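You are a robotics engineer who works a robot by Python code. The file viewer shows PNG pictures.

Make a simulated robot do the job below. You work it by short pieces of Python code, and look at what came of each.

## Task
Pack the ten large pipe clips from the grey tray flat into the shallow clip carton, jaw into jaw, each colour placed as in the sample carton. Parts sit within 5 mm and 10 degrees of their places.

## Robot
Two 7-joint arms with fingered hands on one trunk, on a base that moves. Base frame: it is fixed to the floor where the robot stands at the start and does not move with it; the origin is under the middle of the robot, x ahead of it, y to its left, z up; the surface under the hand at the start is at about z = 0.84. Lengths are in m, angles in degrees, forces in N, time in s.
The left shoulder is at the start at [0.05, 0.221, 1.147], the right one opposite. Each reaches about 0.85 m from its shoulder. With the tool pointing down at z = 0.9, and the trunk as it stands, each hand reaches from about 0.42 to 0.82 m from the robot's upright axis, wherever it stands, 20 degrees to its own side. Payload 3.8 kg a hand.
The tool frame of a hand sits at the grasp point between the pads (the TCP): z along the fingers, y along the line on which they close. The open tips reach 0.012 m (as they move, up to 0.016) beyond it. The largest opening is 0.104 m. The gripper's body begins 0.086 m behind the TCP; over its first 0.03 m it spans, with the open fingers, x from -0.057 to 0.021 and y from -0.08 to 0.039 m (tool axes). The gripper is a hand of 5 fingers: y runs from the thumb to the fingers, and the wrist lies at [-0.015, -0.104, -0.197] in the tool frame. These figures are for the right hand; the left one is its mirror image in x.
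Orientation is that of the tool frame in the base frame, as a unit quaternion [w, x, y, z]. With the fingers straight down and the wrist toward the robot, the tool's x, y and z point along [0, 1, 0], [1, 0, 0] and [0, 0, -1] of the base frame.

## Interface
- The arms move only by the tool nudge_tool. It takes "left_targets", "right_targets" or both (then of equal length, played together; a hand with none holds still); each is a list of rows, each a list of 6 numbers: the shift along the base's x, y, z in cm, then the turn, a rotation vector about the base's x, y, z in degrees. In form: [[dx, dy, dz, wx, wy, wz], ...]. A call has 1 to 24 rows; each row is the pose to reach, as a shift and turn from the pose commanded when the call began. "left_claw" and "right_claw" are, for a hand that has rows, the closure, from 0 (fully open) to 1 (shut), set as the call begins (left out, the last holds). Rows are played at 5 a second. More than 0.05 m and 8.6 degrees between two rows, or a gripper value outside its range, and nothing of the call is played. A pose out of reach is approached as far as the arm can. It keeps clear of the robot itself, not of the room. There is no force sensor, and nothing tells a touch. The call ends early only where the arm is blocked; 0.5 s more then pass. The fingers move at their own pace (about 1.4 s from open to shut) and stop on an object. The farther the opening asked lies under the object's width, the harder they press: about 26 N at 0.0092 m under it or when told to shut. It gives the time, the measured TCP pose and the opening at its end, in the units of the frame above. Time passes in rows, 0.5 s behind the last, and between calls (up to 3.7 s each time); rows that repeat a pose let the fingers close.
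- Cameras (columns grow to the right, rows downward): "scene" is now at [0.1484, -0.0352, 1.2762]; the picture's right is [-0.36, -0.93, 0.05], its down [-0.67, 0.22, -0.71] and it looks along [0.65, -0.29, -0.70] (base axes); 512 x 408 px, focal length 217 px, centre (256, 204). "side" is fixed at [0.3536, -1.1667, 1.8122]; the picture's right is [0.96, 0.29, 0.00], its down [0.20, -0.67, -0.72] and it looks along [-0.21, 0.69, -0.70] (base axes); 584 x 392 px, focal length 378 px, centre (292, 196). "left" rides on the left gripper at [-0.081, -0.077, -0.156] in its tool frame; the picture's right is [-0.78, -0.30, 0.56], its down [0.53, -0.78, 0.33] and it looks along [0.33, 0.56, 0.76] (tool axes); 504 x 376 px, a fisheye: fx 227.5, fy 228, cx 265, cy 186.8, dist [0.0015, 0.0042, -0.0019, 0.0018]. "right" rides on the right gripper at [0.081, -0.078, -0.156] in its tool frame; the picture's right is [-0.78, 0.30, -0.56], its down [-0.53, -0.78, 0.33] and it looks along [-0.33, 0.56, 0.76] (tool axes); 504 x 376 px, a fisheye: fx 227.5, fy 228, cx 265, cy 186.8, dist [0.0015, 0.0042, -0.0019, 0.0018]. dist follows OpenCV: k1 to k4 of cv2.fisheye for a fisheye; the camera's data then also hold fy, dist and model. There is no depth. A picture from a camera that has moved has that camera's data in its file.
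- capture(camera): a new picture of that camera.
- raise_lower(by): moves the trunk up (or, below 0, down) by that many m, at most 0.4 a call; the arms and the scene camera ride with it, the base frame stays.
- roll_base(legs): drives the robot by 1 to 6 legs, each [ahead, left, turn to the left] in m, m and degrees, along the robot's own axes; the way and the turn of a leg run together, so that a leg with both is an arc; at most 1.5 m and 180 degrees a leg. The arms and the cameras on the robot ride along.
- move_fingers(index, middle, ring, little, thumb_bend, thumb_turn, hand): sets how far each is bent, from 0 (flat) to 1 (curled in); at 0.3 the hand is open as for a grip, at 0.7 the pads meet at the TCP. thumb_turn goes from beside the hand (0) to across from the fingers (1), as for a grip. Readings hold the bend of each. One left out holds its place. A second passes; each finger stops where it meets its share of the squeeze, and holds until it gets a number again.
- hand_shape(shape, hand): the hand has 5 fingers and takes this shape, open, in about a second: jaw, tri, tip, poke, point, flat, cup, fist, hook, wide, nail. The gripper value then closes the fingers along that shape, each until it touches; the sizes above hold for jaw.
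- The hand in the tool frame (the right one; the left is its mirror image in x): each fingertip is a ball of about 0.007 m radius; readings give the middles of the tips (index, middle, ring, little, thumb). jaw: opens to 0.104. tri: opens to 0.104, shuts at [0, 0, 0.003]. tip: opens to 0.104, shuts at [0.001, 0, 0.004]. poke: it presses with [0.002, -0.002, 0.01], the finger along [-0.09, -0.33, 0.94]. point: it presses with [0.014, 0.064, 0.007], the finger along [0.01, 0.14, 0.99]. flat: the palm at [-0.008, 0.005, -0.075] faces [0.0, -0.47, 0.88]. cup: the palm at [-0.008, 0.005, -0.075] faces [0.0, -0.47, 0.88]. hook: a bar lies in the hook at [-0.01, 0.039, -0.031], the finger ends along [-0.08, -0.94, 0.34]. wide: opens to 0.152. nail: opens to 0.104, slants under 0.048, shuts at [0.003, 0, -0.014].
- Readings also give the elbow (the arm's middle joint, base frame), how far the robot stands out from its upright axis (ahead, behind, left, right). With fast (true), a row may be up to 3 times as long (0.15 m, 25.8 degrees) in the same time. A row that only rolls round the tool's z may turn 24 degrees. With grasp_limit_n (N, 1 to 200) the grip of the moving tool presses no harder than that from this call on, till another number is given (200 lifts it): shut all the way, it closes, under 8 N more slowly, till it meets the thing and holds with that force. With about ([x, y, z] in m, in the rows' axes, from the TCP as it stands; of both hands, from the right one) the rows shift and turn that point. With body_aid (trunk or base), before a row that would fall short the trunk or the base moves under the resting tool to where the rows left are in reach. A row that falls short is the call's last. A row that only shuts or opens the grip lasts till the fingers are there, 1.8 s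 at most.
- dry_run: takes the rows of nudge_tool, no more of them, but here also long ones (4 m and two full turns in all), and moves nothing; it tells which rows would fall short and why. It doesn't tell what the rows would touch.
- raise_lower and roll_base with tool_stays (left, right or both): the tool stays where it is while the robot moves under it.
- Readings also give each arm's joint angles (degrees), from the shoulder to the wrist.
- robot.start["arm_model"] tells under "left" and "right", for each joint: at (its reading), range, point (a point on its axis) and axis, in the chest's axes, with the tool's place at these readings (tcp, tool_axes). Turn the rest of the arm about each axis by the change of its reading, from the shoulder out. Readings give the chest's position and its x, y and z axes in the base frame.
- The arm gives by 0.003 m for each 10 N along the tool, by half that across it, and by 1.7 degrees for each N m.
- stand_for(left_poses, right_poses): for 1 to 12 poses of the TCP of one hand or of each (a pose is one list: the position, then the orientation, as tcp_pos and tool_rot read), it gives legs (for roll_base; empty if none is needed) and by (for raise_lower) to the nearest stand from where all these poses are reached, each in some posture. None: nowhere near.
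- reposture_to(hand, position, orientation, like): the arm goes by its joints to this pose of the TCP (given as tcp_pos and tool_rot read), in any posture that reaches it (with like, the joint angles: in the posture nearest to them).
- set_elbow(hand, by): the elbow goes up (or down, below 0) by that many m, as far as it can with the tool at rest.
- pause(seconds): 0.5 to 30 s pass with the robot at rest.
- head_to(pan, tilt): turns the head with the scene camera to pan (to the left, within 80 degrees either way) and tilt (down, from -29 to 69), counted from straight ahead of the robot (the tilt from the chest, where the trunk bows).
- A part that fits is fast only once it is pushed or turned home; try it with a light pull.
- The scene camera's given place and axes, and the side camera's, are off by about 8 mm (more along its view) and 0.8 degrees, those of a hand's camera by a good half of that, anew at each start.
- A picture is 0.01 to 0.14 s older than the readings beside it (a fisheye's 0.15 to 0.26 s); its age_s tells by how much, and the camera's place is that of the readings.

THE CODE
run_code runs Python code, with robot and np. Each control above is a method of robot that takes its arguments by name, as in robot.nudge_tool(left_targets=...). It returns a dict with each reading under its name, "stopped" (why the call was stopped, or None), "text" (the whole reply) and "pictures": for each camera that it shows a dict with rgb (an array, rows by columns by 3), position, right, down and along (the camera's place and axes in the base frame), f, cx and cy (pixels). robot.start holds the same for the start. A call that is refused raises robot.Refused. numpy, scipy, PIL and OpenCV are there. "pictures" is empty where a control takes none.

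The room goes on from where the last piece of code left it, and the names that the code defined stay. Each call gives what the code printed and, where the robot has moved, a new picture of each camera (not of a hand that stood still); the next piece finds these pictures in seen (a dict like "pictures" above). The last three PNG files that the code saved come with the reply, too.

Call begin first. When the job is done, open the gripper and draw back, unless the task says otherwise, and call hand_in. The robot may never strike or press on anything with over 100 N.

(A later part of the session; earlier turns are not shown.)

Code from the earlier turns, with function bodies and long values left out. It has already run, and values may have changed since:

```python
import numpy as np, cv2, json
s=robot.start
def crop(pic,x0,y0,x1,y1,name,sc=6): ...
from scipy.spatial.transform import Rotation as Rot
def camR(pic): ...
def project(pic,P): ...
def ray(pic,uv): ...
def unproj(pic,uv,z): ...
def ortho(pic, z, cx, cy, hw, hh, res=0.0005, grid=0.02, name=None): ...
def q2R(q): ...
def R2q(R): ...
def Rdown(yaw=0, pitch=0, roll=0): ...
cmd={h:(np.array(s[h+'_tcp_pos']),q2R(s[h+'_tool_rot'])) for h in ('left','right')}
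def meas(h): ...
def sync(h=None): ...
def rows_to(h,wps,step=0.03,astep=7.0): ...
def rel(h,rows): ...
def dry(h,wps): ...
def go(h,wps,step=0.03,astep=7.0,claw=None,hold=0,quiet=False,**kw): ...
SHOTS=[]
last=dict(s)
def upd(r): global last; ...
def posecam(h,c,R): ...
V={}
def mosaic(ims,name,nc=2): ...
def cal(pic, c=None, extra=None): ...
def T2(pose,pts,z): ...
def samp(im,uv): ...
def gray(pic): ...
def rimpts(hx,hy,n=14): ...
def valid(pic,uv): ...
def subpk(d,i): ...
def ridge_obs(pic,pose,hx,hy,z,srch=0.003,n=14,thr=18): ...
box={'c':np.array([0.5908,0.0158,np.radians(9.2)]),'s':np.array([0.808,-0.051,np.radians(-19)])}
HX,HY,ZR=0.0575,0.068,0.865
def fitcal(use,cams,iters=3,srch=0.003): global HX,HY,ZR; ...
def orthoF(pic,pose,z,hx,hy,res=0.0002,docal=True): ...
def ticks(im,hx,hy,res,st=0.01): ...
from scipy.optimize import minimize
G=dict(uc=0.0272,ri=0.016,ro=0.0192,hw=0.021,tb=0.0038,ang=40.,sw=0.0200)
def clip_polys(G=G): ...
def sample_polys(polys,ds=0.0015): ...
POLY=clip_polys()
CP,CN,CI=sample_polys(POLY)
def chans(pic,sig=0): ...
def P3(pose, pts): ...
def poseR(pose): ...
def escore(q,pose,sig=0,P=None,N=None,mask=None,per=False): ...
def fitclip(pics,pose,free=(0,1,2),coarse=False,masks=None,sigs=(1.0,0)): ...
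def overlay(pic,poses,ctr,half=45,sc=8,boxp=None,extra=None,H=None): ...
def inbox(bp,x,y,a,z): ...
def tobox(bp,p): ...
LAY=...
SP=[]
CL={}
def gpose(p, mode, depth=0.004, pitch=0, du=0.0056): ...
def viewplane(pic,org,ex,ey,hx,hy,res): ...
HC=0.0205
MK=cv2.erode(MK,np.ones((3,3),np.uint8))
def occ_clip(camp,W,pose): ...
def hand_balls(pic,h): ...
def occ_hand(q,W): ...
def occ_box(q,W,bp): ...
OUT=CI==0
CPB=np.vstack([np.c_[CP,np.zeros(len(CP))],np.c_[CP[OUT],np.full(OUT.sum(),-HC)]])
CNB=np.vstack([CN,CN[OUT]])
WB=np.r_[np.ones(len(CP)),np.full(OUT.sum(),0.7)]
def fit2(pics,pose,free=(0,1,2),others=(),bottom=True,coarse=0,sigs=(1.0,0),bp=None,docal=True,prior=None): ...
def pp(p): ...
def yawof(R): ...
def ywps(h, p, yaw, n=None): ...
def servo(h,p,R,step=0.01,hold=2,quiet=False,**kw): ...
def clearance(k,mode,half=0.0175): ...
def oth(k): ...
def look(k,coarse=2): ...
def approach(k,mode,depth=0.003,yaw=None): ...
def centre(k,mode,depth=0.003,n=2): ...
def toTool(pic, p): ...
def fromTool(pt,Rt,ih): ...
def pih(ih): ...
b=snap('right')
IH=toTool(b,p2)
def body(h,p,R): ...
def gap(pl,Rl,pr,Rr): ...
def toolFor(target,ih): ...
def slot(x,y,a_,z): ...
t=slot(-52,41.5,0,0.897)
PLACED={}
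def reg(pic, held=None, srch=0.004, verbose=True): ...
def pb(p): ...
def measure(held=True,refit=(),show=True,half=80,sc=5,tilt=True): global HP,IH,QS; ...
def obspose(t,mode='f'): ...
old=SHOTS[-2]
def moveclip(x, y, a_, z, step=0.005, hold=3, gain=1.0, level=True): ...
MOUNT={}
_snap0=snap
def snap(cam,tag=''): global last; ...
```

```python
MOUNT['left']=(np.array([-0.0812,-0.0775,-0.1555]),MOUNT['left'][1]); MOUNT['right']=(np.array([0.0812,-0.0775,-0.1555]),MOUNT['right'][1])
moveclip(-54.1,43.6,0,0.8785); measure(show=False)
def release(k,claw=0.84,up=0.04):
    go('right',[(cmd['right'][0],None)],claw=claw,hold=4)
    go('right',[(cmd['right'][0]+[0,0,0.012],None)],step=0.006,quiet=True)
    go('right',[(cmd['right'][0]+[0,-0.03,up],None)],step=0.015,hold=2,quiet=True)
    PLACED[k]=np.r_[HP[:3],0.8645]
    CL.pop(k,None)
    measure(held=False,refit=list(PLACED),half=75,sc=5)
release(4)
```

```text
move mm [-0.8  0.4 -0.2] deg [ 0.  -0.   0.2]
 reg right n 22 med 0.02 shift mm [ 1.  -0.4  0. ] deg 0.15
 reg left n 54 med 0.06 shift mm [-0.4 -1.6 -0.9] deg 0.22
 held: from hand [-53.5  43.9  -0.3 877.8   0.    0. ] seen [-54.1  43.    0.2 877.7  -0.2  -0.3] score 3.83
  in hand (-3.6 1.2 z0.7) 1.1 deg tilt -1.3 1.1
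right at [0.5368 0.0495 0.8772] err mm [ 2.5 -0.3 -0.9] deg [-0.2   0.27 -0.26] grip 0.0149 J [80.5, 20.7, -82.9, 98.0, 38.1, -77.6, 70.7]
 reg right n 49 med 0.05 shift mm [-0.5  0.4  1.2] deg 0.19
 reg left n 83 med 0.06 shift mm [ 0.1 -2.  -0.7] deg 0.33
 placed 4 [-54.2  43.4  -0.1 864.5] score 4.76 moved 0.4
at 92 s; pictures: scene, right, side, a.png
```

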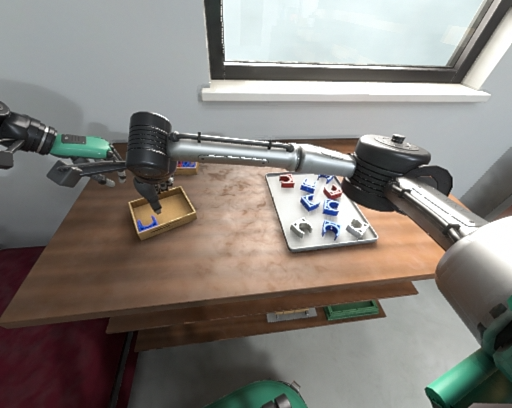

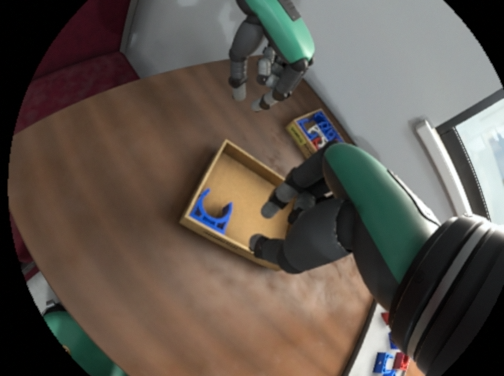

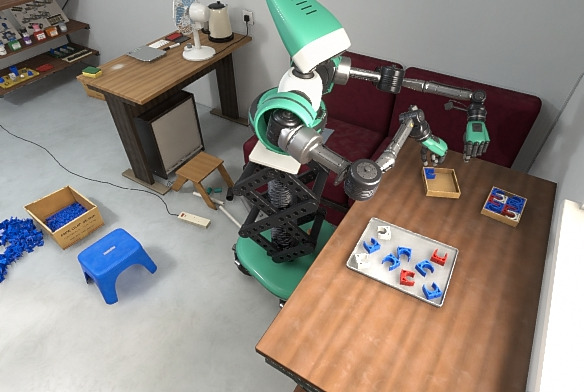

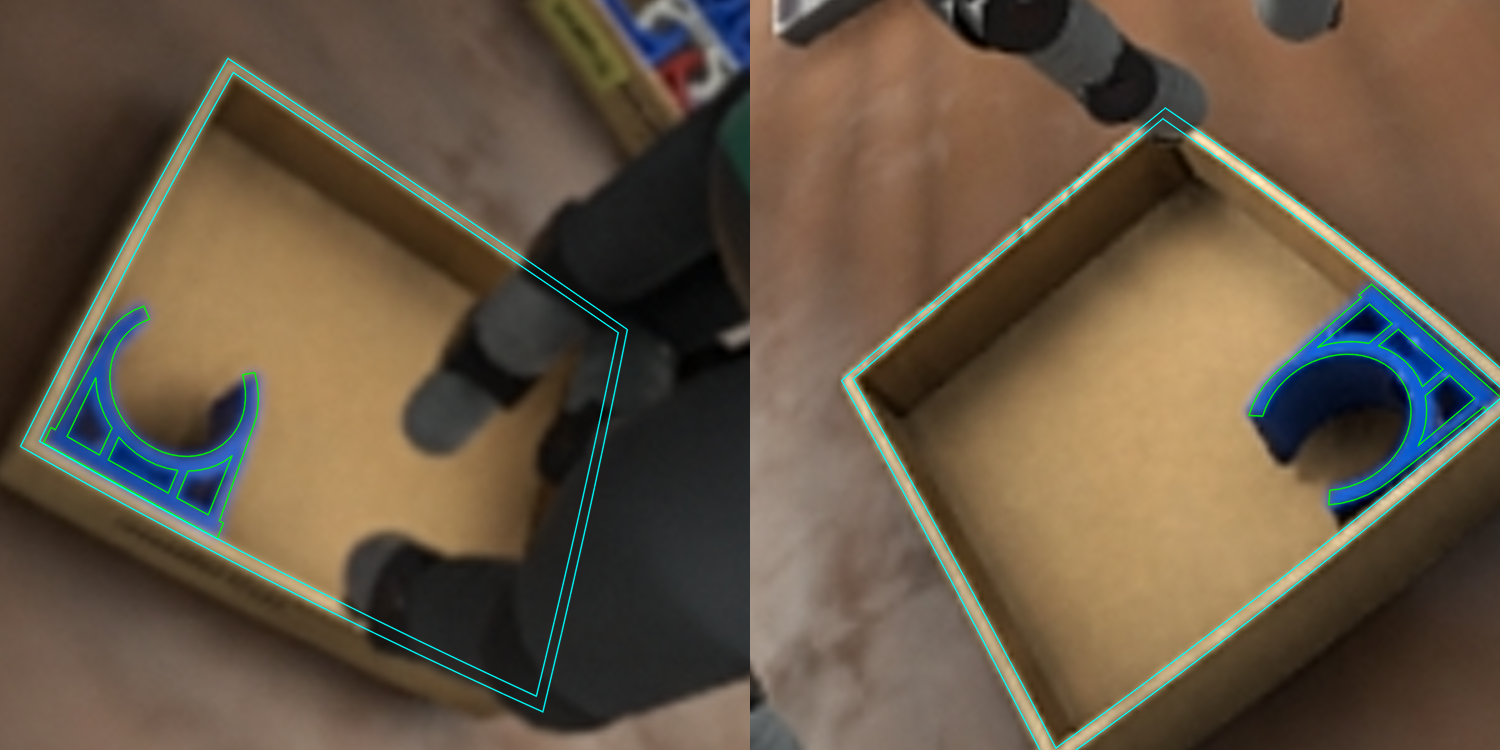

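```python
DEP=0.002
def leave():
    p0=cmd['right'][0]
    go('right',[([p0[0]-0.01,p0[1]-0.08,0.945],Rdown(9))],quiet=True)
def grab(k,mode):
    global IH
    centre(k,mode,DEP)
    go('right',[(cmd['right'][0],None)],claw=1.0,hold=5,grasp_limit_n=6,quiet=True)
    print('tips',last['right_fingertips'][0],last['right_fingertips'][4],last['right_grip_width'])
    a=snap('right'); p,sc=fit2([a],CL[k],others=oth(k),coarse=3); IH=toTool(a,p); print(pih(IH),round(sc,2))
    go('right',[(cmd['right'][0]+[0,0,0.032],None)],step=0.008,hold=2,quiet=True)
    b=snap('right'); p2,sc=fit2([b],fromTool(*meas('right'),IH),free=(0,1,2,4,5)); IH=toTool(b,p2); print(pih(IH),round(sc,2),last['right_grip_width'],last['right_elbow'])
    mosaic([overlay(a,[p],P3(p,[0.017,0]),45,6,H=HC),overlay(b,[p2],P3(p2,[0.017,0]),45,6,H=HC)],'b.png')
    return sc>2.3
leave()
if approach(5,'f',DEP): print(grab(5,'f'))
```

```text
right at [ 0.486  -0.353   0.8898] err mm [ 0.  -0.9  0.3] deg [-0.11 -0.35 -0.23] grip 0.0182 J [83.2, 60.6, -82.2, 106.3, 52.9, -111.1, 127.8]
 look 5 (482.7 -349.9 z863.0) -87.3 deg score 3.48 moved 4.7 mm
 look 5 (482.2 -349.9 z863.0) -86.3 deg score 3.64 moved 0.1 mm
right at [ 0.4844 -0.3557  0.8643] err mm [ 2.1 -0.3 -1.5] deg [-0.17 -0.21  0.07] grip 0.0182 J [80.6, 61.2, -83.1, 106.2, 51.2, -108.3, 128.3]
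 look 5 (482.9 -349.1 z863.0) -86.8 deg score 3.50 moved 1.0 mm
 off in tool mm [-0.1 -1.3  0.4] yaw -0.3
 look 5 (482.3 -349.3 z863.0) -86.3 deg score 3.47 moved 0.5 mm
 off in tool mm [-0.3  0.5  0.7] yaw 0.5
tips [0.0009, 0.009, 0.0036] [0.0002, -0.0121, 0.0029] 0.0075
in hand (-3.6 -0.9 z-2.1) 3.3 deg tilt 0.2 -0.3 3.36
in hand (-3.4 -0.9 z-2.1) 2.7 deg tilt -1.2 -0.2 3.54 0.0075 [0.2126, -0.4661, 1.111]
True
at 104 s; pictures: scene, right, side, a.png, b.png
```

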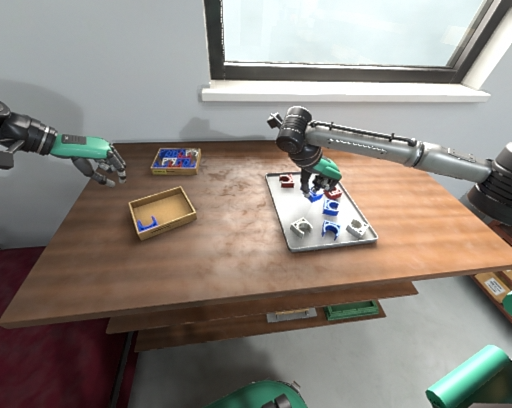

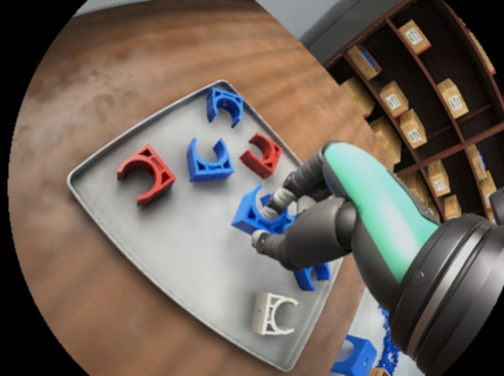

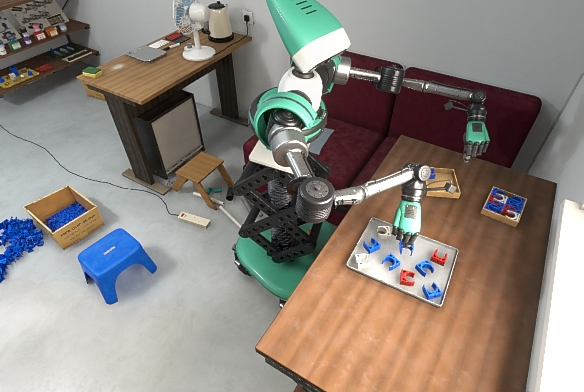

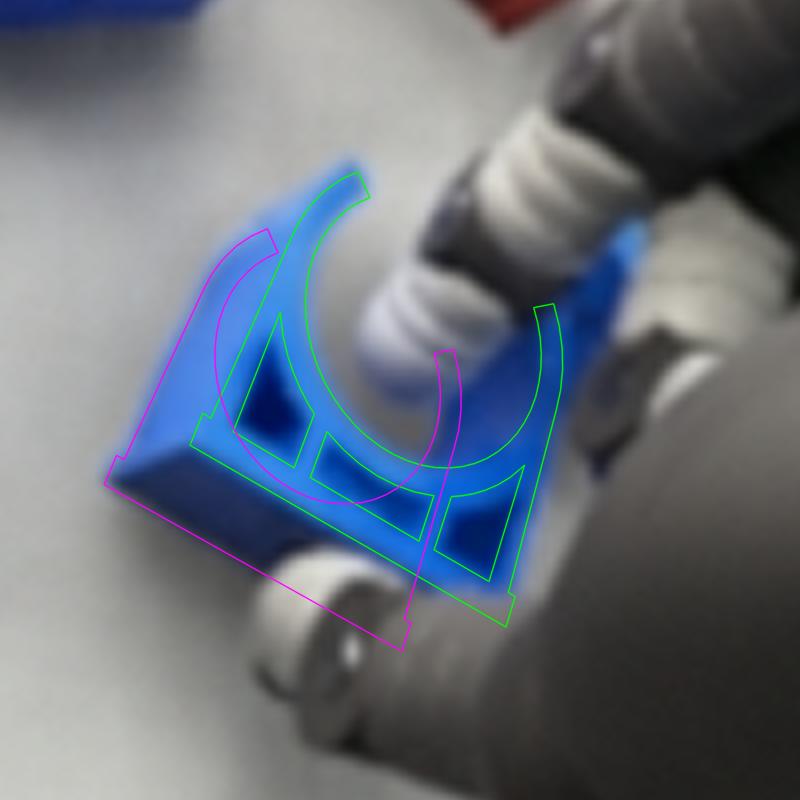

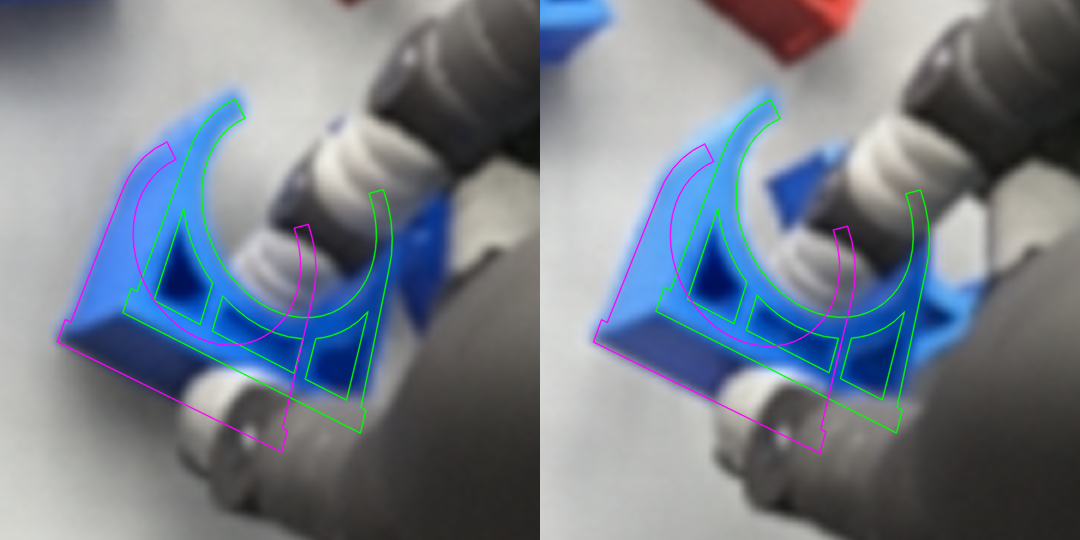

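```python
def carry(x,y,a_,z=0.897,refit=None):
    t=np.r_[slot(x,y,a_,z),0,0]; pt,Rt=toolFor(t,IH)
    p0=cmd['right'][0]
    go('left',[obspose(t)],quiet=True)
    mid=np.array([0.53,-0.16,0.935])
    go('right',[([p0[0],p0[1],0.925],None)],step=0.015,quiet=True)
    go('right',ywps('right',mid,yawof(Rt))+[(pt+[0,0,0.02],Rt)],step=0.022,astep=5,quiet=True)
    go('right',[(pt,Rt)],step=0.007,hold=3)
    print(last['right_elbow'])
    measure(refit=list(PLACED) if refit is None else refit)
carry(-52,-41.5,0,refit=[])
```

```text
right at [ 0.5477 -0.0321  0.8982] err mm [-2.3 -1.5 -0.9] deg [-0.07 -0.13  0.05] grip 0.0067 J [86.9, 33.7, -85.8, 103.3, 47.3, -73.3, 67.9]
[0.3056, -0.358, 1.0991]
 reg right n 57 med 0.04 shift mm [-0.8 -0.8  0.5] deg 0.19
 reg left n 74 med 0.06 shift mm [ 0.4  0.  -1.2] deg 0.12
 held: from hand [-51.9 -41.2  -0.1 895.6  -0.1  -0.1] seen [-53.2 -39.9   0.9 899.2   0.7  -0.7] score 4.08
  in hand (-4.8 0.4 z1.4) 3.7 deg tilt -0.4 -0.8
at 114 s; pictures: scene, right, left, side, a.png
```

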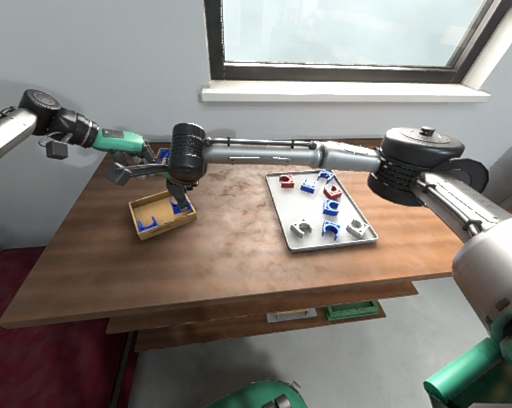

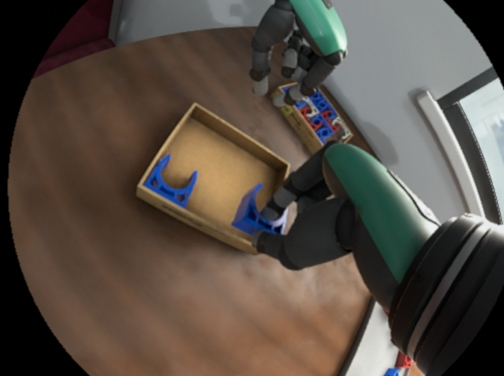

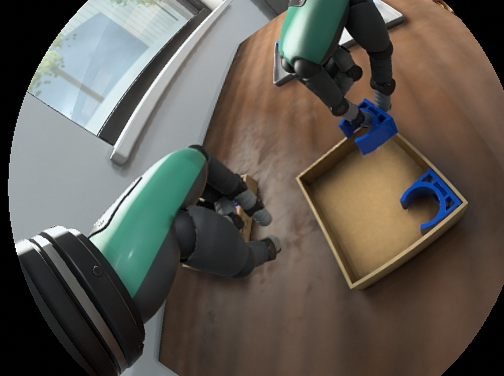

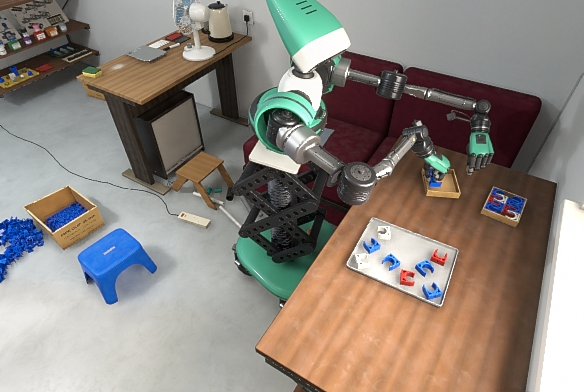

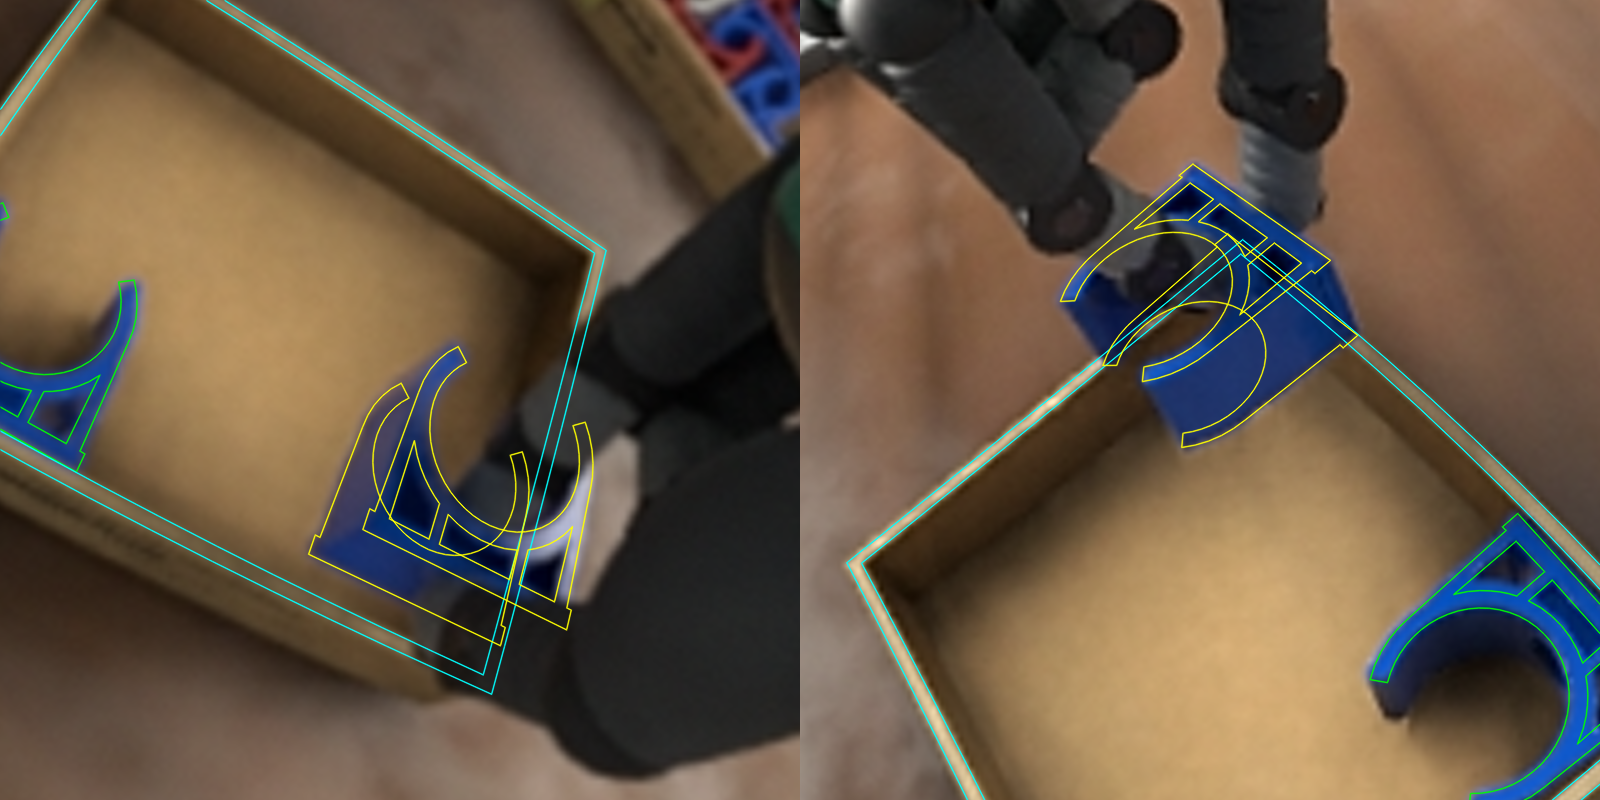

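```python
trayshots=[p for p in SHOTS if p['cam']=='right' and p['right_p'][1]<-0.28 and p['right_p'][2]<1.0]
print(len(trayshots))
def vis(pic,p):
    q=cal(pic); W=P3(p,CP); return (valid(q,project(q,W))&~occ_hand(q,W)).mean()
for k in (1,2,3,6,8,9,10):
    ps=[p for p in trayshots if vis(p,CL[k])>0.85]
    g1=[p for p in ps if yawof(q2R(p['right_q']))>40][-3:]; g2=[p for p in ps if yawof(q2R(p['right_q']))<-40][-3:]; g3=[p for p in ps if abs(yawof(q2R(p['right_q'])))<40]
    p,sc=fit2(g1+g2+g3,CL[k],free=(0,1,2,3),others=oth(k)); print(k,len(g1),len(g2),len(g3),pp(CL[k]),pp(p),round(sc,2))
moveclip(-52.6,-42,0,0.891); measure(show=False)
moveclip(-52.8,-42.3,0,0.8815); measure()
```

```text
15
1 0 3 2 (588.6 -364.9 z863.0) 73.8 deg (585.0 -366.0 z866.1) 73.9 deg 4.15
2 1 3 2 (537.4 -388.7 z863.0) -46.2 deg (536.7 -389.0 z866.2) -46.6 deg 4.14
3 3 3 2 (582.8 -493.4 z863.0) 121.7 deg (580.8 -493.4 z866.9) 121.2 deg 5.01
6 0 3 2 (481.7 -454.4 z863.0) 2.1 deg (481.8 -454.2 z866.2) 1.4 deg 3.83
8 3 3 1 (433.9 -289.7 z863.0) 192.4 deg (433.5 -291.7 z868.1) 192.8 deg 3.95
9 3 0 1 (396.3 -373.6 z863.0) 135.7 deg (396.9 -374.1 z866.3) 135.7 deg 3.8
10 1 0 1 (347.5 -437.1 z863.0) 23.8 deg (347.0 -437.5 z868.2) 23.9 deg 3.77
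move mm [ 1.  -2.1 -8.3] deg [-0.8  0.6 -0.9]
 reg right n 60 med 0.05 shift mm [ 0.2 -0.1  1.5] deg 0.14
 reg left n 73 med 0.07 shift mm [ 0.1 -0.2 -0.9] deg 0.11
 held: from hand [-52.2 -42.3   0.1 890.2   0.3   0.1] seen [-52.  -41.7  -1.9 891.    0.6   1.7] score 3.84
  in hand (-4.7 1.0 z2.2) 1.8 deg tilt -0.1 0.7
move mm [-0.6 -0.6 -9.3] deg [-0.3 -1.8  1.9]
 reg right n 57 med 0.04 shift mm [-1.  -0.7  1. ] deg 0.15
 reg left n 72 med 0.04 shift mm [ 0.3 -0.  -1.2] deg 0.14
 held: from hand [-51.3 -42.7  -0.1 882.6  -0.   -0.1] seen [-51.4 -43.    0.5 881.8  -0.3  -1.2] score 3.73
  in hand (-4.7 0.7 z1.4) 2.4 deg tilt -0.4 -0.3
at 116 s; pictures: scene, right, side, a.png
```

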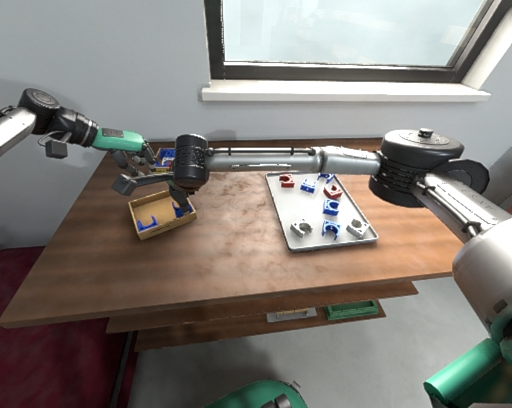

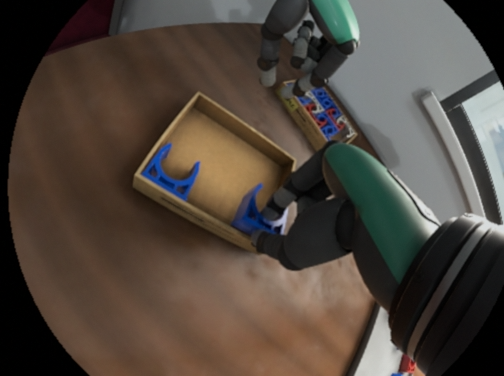

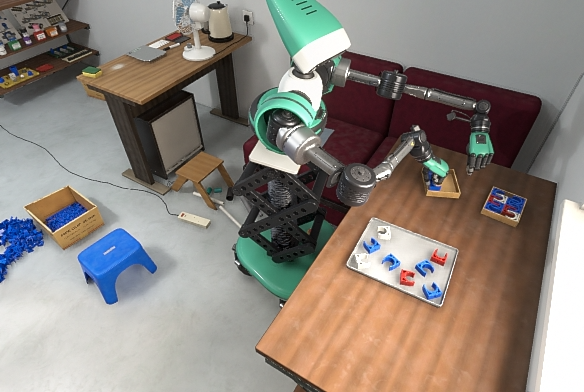

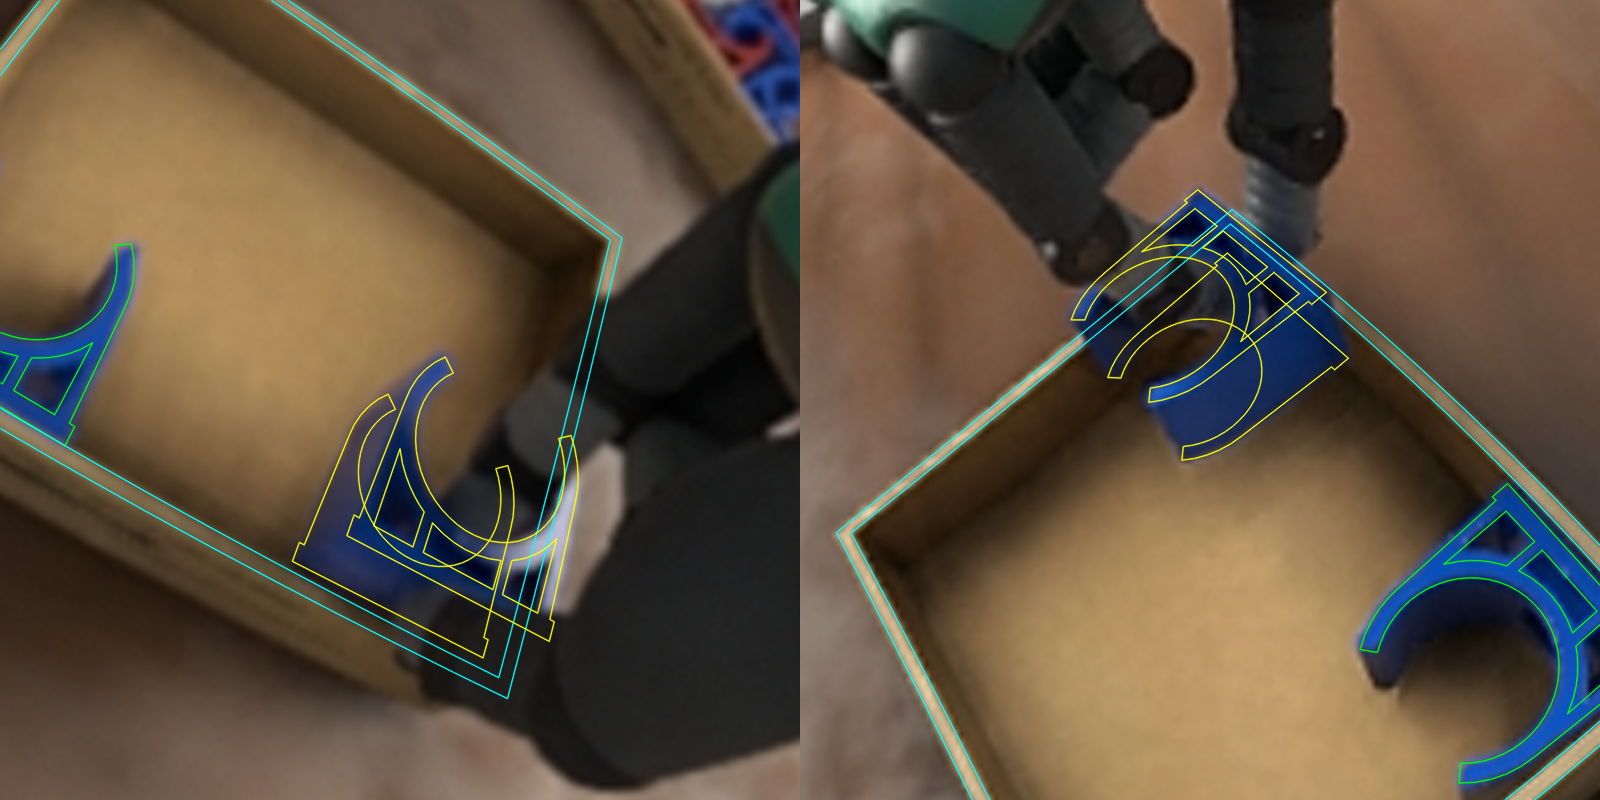

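```python
def setmodel(hc=None,**kw):
    global HC,POLY,CP,CN,CI,OUT,CPB,CNB,WB,MK
    if hc: HC=hc
    G.update(kw); POLY=clip_polys(G); CP,CN,CI=sample_polys(POLY); OUT=CI==0
    CPB=np.vstack([np.c_[CP,np.zeros(len(CP))],np.c_[CP[OUT],np.full(OUT.sum(),-HC)]]); CNB=np.vstack([CN,CN[OUT]])
    WB=np.r_[np.ones(len(CP)),np.full(OUT.sum(),0.7)]
    MK=np.zeros((300,300),np.uint8); cv2.fillPoly(MK,[np.round((POLY[0]+[0.01,0.03])/0.0002).astype(np.int32)],1); MK=cv2.erode(MK,np.ones((3,3),np.uint8))
for k in CL: CL[k][3]=0.866
tests=[(V['t1'],1),(V['t2'],1),(V['t2'],2),(V['t2'],6),(V['t1'],2),(trayshots[-1],1),(trayshots[-1],2),(trayshots[-1],6),(trayshots[0],9)]
fits=[fit2([pic],CL[k],others=oth(k),bottom=False,coarse=3)[0] for pic,k in tests]
def totscore():
    v=[]
    for (pic,k),p in zip(tests,fits): v.append(fit2([pic],p,others=oth(k),sigs=(0,))[1])
    return np.array(v)
for hc in (0.0195,0.0205,0.0215,0.0225,0.0235):
    setmodel(hc); v=totscore(); print(hc,v.mean().round(3),v.round(2))
```

```text
0.0195 5.057 [6.56 5.51 5.22 6.23 5.64 4.17 4.14 4.11 3.93]
0.0205 5.002 [6.51 5.46 5.13 6.1  5.61 4.15 4.11 4.01 3.93]
0.0215 4.86 [6.32 5.34 4.98 5.79 5.38 4.12 4.04 3.84 3.93]
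0.0225 4.704 [6.15 5.23 4.8  5.43 5.16 4.07 3.95 3.62 3.93]
0.0235 4.621 [6.06 5.17 4.74 5.3  5.12 4.03 3.85 3.41 3.92]
at 116 s; pictures: none, as the robot has not moved
```

```python
for hc in (0.0175,0.0185,0.019,0.020):
    setmodel(hc); v=totscore(); print(hc,v.mean().round(3),v.round(2))
setmodel(0.02)
# profile on the sample (white and red clips) and the tray
samp_t=[(V['s1'],SP[i]) for i in (4,5,8,1,3)]+[(V['s0'],SP[i]) for i in (2,4,5,8,9)]
samp_t=[(pic,fit2([pic],p,bottom=False,sigs=(0,))[0]) for pic,p in samp_t]
allt=samp_t+[(pic,p) for (pic,k),p in zip(tests[:5],fits[:5])]
keys=['uc','ri','ro','hw','tb','sw','ang']; G0=dict(G); scl=np.array([1e-3]*6+[3])
def f(x):
    g=dict(G0); g.update({k:G0[k]+x[i]*scl[i] for i,k in enumerate(keys)})
    P_,N_,I_=sample_polys(clip_polys(g),0.0005); P_=P_+[x[7]*1e-3,0]
    return -np.mean([escore(cal(pic),p,0,P_,N_) for pic,p in allt])
so=minimize(f,np.zeros(8),method='Nelder-Mead',options=dict(initial_simplex=np.vstack([np.zeros(8),np.eye(8)*0.3]),maxfev=500,xatol=0.02,fatol=1e-3))
print(f(np.zeros(8)),so.fun,{k:round(G0[k]+so.x[i]*scl[i],5) for i,k in enumerate(keys)},so.x[7])
```

```text
0.0175 4.881 [6.24 5.42 5.   5.74 5.29 4.15 4.05 4.11 3.92]
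0.0185 5.0 [6.46 5.49 5.16 6.09 5.45 4.17 4.12 4.14 3.93]
0.019 5.043 [6.53 5.52 5.22 6.18 5.57 4.17 4.13 4.14 3.93]
0.02 5.044 [6.56 5.5  5.19 6.19 5.67 4.16 4.13 4.07 3.93]
-6.042763327859345 -6.644925479660739 {'uc': np.float64(0.02677), 'ri': np.float64(0.01573), 'ro': np.float64(0.01991), 'hw': np.float64(0.02104), 'tb': np.float64(0.00427), 'sw': np.float64(0.02028), 'ang': np.float64(39.77888)} -0.02615178876585366
at 116 s; pictures: none, as the robot has not moved
```

```python
setmodel(0.0198,uc=0.0269,ri=0.0158,ro=0.0198,tb=0.0042,sw=0.0202)
ORI=[]
def measure(held=True,refit=(),show=True,half=80,sc=5,quiet=False):
    global IH,HP,QS
    pics=[snap('right'),snap('left')]
    hp=fromTool(*meas('right'),IH) if held else None
    QS=[reg(p,hp,verbose=False) for p in pics]; bp=box['c']
    print(' carton shift',[((q['bp']-np.r_[bp,ZR])*[1000,1000,57.3,1000]).round(1).tolist() for q in QS])
    if held: hp=fromTool(QS[0]['right_p'],q2R(QS[0]['right_q']),IH)
    for k in refit:
        o=[PLACED[j] for j in PLACED if j!=k]+([hp] if held else [])
        p,s_=fit2(QS,PLACED[k],others=o,bottom=False,bp=bp)
        mv=1000*np.linalg.norm(P3(p,[0.017,0])-P3(PLACED[k],[0.017,0]))
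        print(' placed',k,pb(p),'score %.2f'%s_,'moved %.1f'%mv)
        if mv<4: PLACED[k]=p
    if held:
        o=list(PLACED.values())
        H1,s1=fit2(QS,hp,free=(0,1,2,3,4,5),others=o,bp=bp)
        ih=toTool(QS[0],H1); ORI.append(ih[1].as_quat()); Rm=Rot.from_quat(ORI[-3:]).mean()
        c=ih[0]+ih[1].apply([0.017,0,-0.004]); ih2=(c-Rm.apply([0.017,0,-0.004]),Rm)
        HP,s_=fit2(QS,fromTool(QS[0]['right_p'],q2R(QS[0]['right_q']),ih2),free=(0,1,3),others=o,bp=bp,sigs=(0,))
        print(' held: free',pb(H1),'%.2f'%s1,'| used',pb(HP),'%.2f'%s_,'|',pih(ih),'tcp z %.1f'%(QS[0]['right_p'][2]*1000))
        IH=toTool(QS[0],HP)
    if show:
        ims=[]
        ctr=P3(HP,[0.017,0])*0.6+0.4*np.r_[bp[:2],ZR] if held else np.r_[bp[:2],ZR]
        for q in QS:
            ims.append(overlay(q,list(PLACED.values()),ctr,half,sc,bp,extra=[P3(HP,po) for po in POLY]+[P3(HP,np.c_[POLY[0],np.full(len(POLY[0]),-HC)])] if held else None))
        mosaic(ims,'a.png')
measure(show=False)
moveclip(-53.5,-43.2,0,0.8795); measure(show=False)
moveclip(-54.1,-43.6,0,0.8788); measure()
```

```text
carton shift [[-1.3, -0.4, 0.2, 0.7], [0.8, -0.1, 0.2, -1.3]]
 held: free [-51.5 -43.1   0.1 881.8   0.6  -0.4] 4.04 | used [-51.4 -43.1   0.1 881.8   0.6  -0.4] 4.05 | in hand (-4.8 0.6 z1.3) 1.9 deg tilt 0.5 0.4 tcp z 880.6
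move mm [-2.  -0.4 -2.3] deg [-0.6  0.3 -0.1]
 carton shift [[-0.8, -0.7, 0.1, 1.0], [0.3, -0.0, 0.1, -1.2]]
 held: free [-54.4 -42.2  -0.2 879.5  -0.3   0.3] 4.08 | used [-54.4 -42.2  -0.  879.5  -0.2   0.2] 4.08 | in hand (-4.9 0.8 z1.5) 1.7 deg tilt 0.3 0.6 tcp z 878.1
move mm [ 0.5 -1.3 -0.7] deg [ 0.2 -0.2  0. ]
 carton shift [[-0.3, -0.5, 0.1, 0.2], [0.4, 0.0, 0.1, -1.4]]
 held: free [-54.1 -43.9  -0.5 878.8  -0.2   0.8] 3.96 | used [-54.2 -43.9  -0.2 878.8  -0.1   0.4] 3.96 | in hand (-4.8 0.8 z1.4) 1.3 deg tilt 0.3 1.1 tcp z 877.5
at 118 s; pictures: scene, right, side, a.png
```

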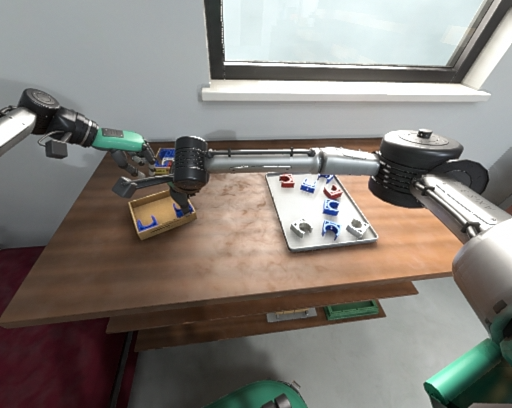

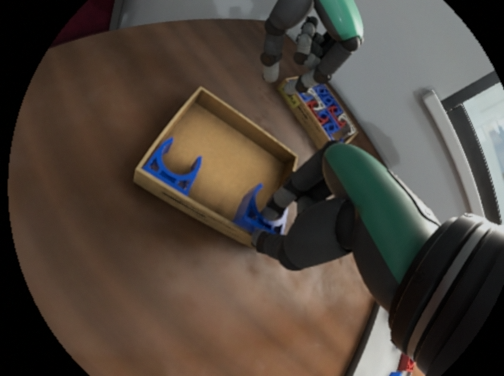

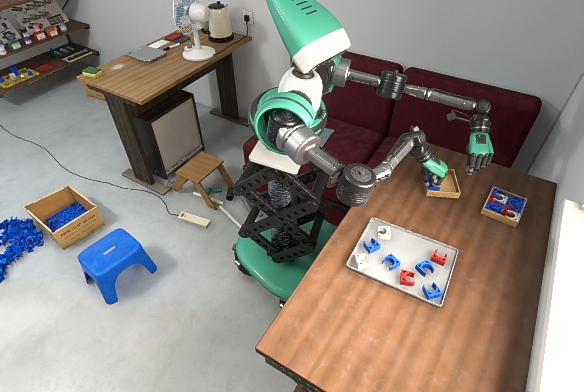

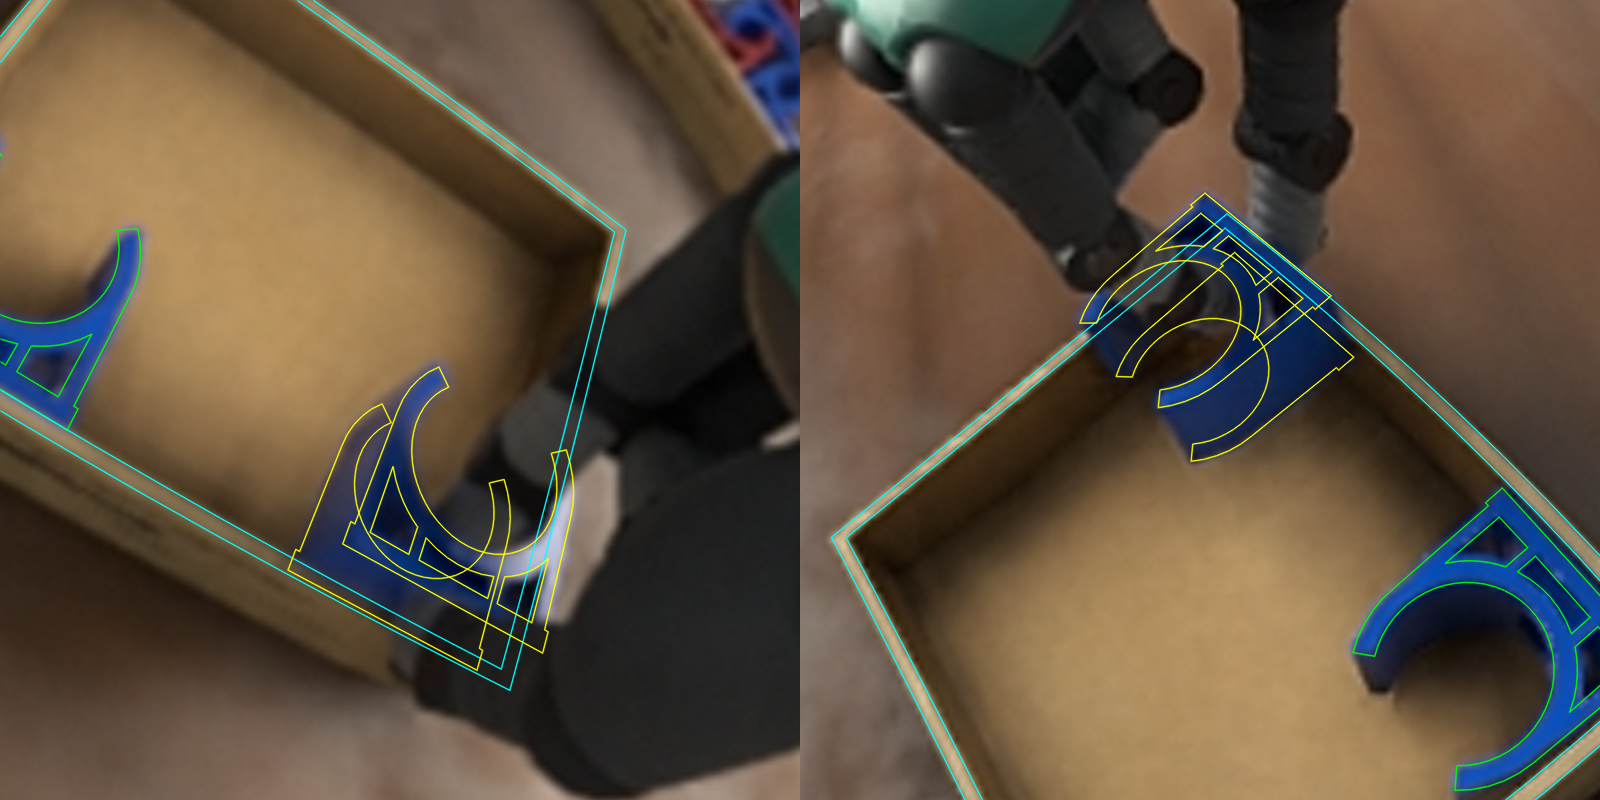

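```python
release(5)
```

```text
right at [ 0.5503 -0.0363  0.8776] err mm [ 1.4 -1.3 -0.9] deg [0.06 0.1  0.18] grip 0.0146 J [86.4, 33.9, -88.3, 103.3, 44.8, -71.7, 68.2]
 carton shift [[-0.4, 0.1, 0.0, 0.7], [0.8, 0.5, 0.1, -1.6]]
 placed 4 [-54.3  43.6  -0.1 864.5] score 4.88 moved 0.1
 placed 5 [-54.5 -44.    1.1 864.5] score 5.66 moved 0.4
at 122 s; pictures: scene, right, side, a.png
```

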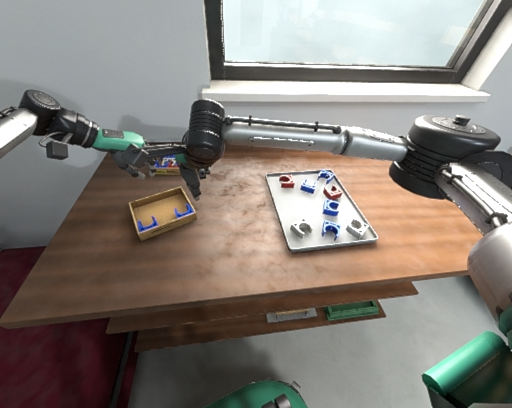

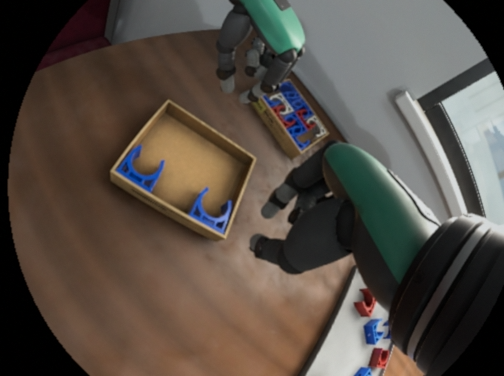

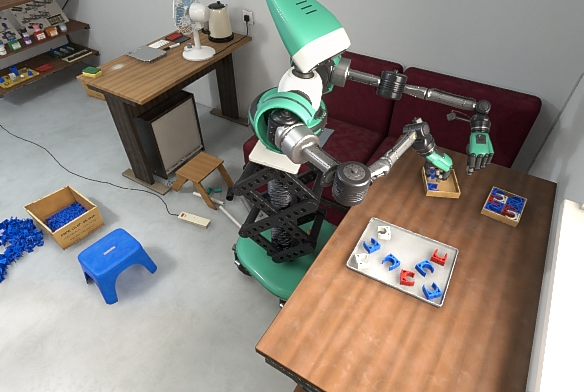

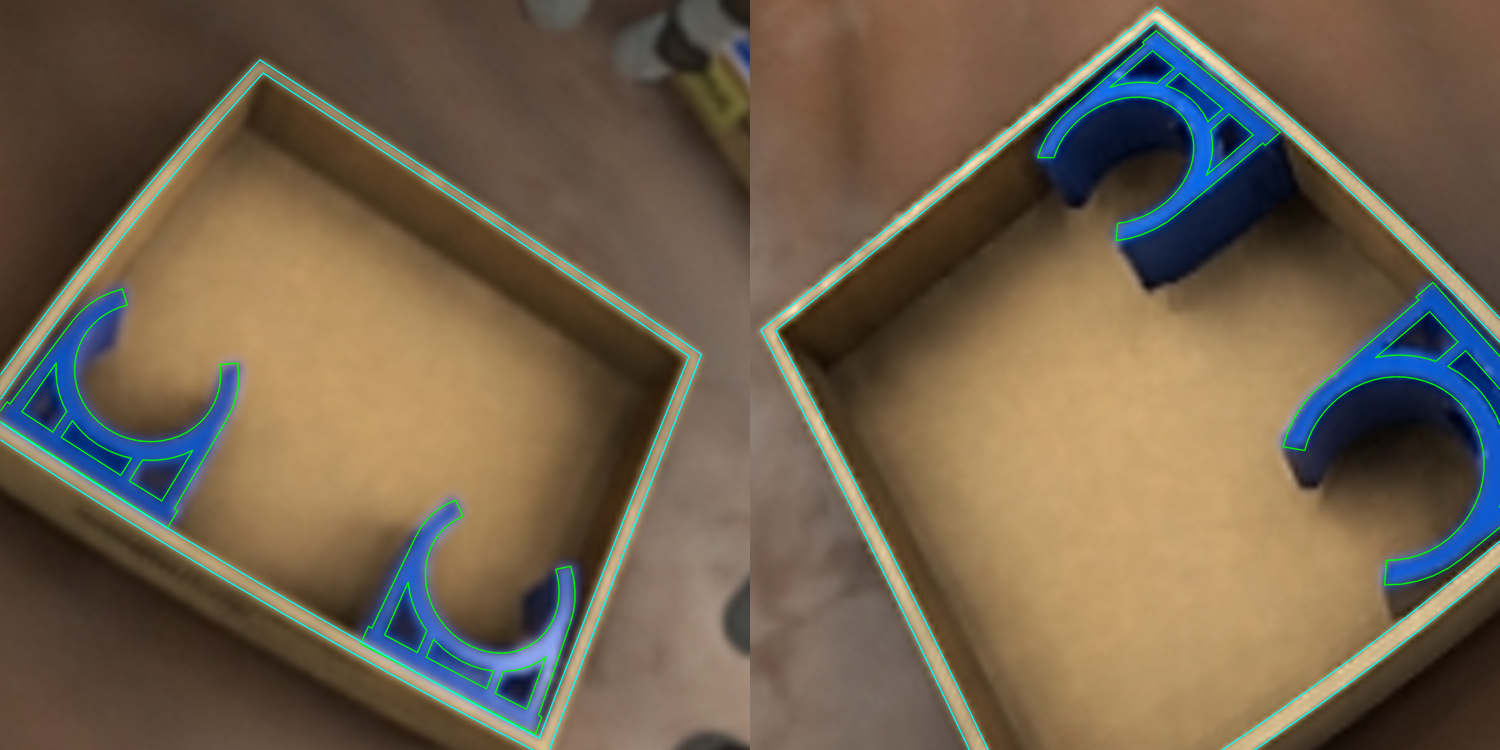

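```python
DEP=0.003; ZT=0.866
CL[1][:2]=0.585,-0.366; CL[2][:2]=0.5367,-0.389; CL[3][:2]=0.5808,-0.4934; CL[8][:2]=0.4335,-0.291
leave()
if approach(6,'f',DEP):
    if grab(6,'f'):
        ORI.clear(); carry(-51.5,-0.2,0,refit=[])
```

```text
right at [ 0.4878 -0.4566  0.8901] err mm [ 0.5 -2.4 -1.4] deg [ 0.   -0.16  0.27] grip 0.022 J [78.2, 93.5, -80.8, 105.5, 79.5, -43.0, 14.4]
 look 6 (482.3 -454.0 z866.0) 0.7 deg score 4.38 moved 0.6 mm
 look 6 (482.7 -453.9 z866.0) 1.3 deg score 4.15 moved 0.5 mm
right at [ 0.4891 -0.4553  0.8668] err mm [ 1.3 -1.5 -0.4] deg [-0.07 -0.14 -0.24] grip 0.022 J [76.1, 92.1, -82.1, 105.0, 75.4, -40.9, 18.8]
 look 6 (482.4 -454.8 z866.0) 0.9 deg score 4.15 moved 1.1 mm
 off in tool mm [-0.2 -0.5  0.3] yaw 0.1
 off in tool mm [-0.2 -0.5  0.3] yaw 0.1
tips [0.0014, 0.0118, 0.0036] [0.0007, -0.0103, 0.002] 0.0086
in hand (-3.4 -0.3 z-0.9) 1.2 deg tilt 0.3 -0.3 4.21
in hand (-3.4 0.1 z-0.0) 0.7 deg tilt -0.7 2.8 4.99 0.0078 [0.0638, -0.5155, 1.1514]
right at [0.5444 0.0096 0.8974] err mm [0.5 0.3 0.2] deg [ 0.08 -0.08 -0.18] grip 0.0079 J [83.0, 28.0, -82.9, 102.8, 40.5, -75.9, 69.2]
[0.3144, -0.3315, 1.0798]
 carton shift [[-1.1, -0.9, -0.0, 0.8], [-0.5, -0.5, 0.1, -1.0]]
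 held: free [-50.1  -0.1   0.4 894.9   0.7  -1.2] 4.40 | used [-50.1  -0.1   0.4 894.9   0.7  -1.2] 4.39 | in hand (-3.4 -0.3 z-0.9) 1.2 deg tilt -0.0 1.7 tcp z 896.0
at 140 s; pictures: scene, right, left, side, b.png, a.png
```

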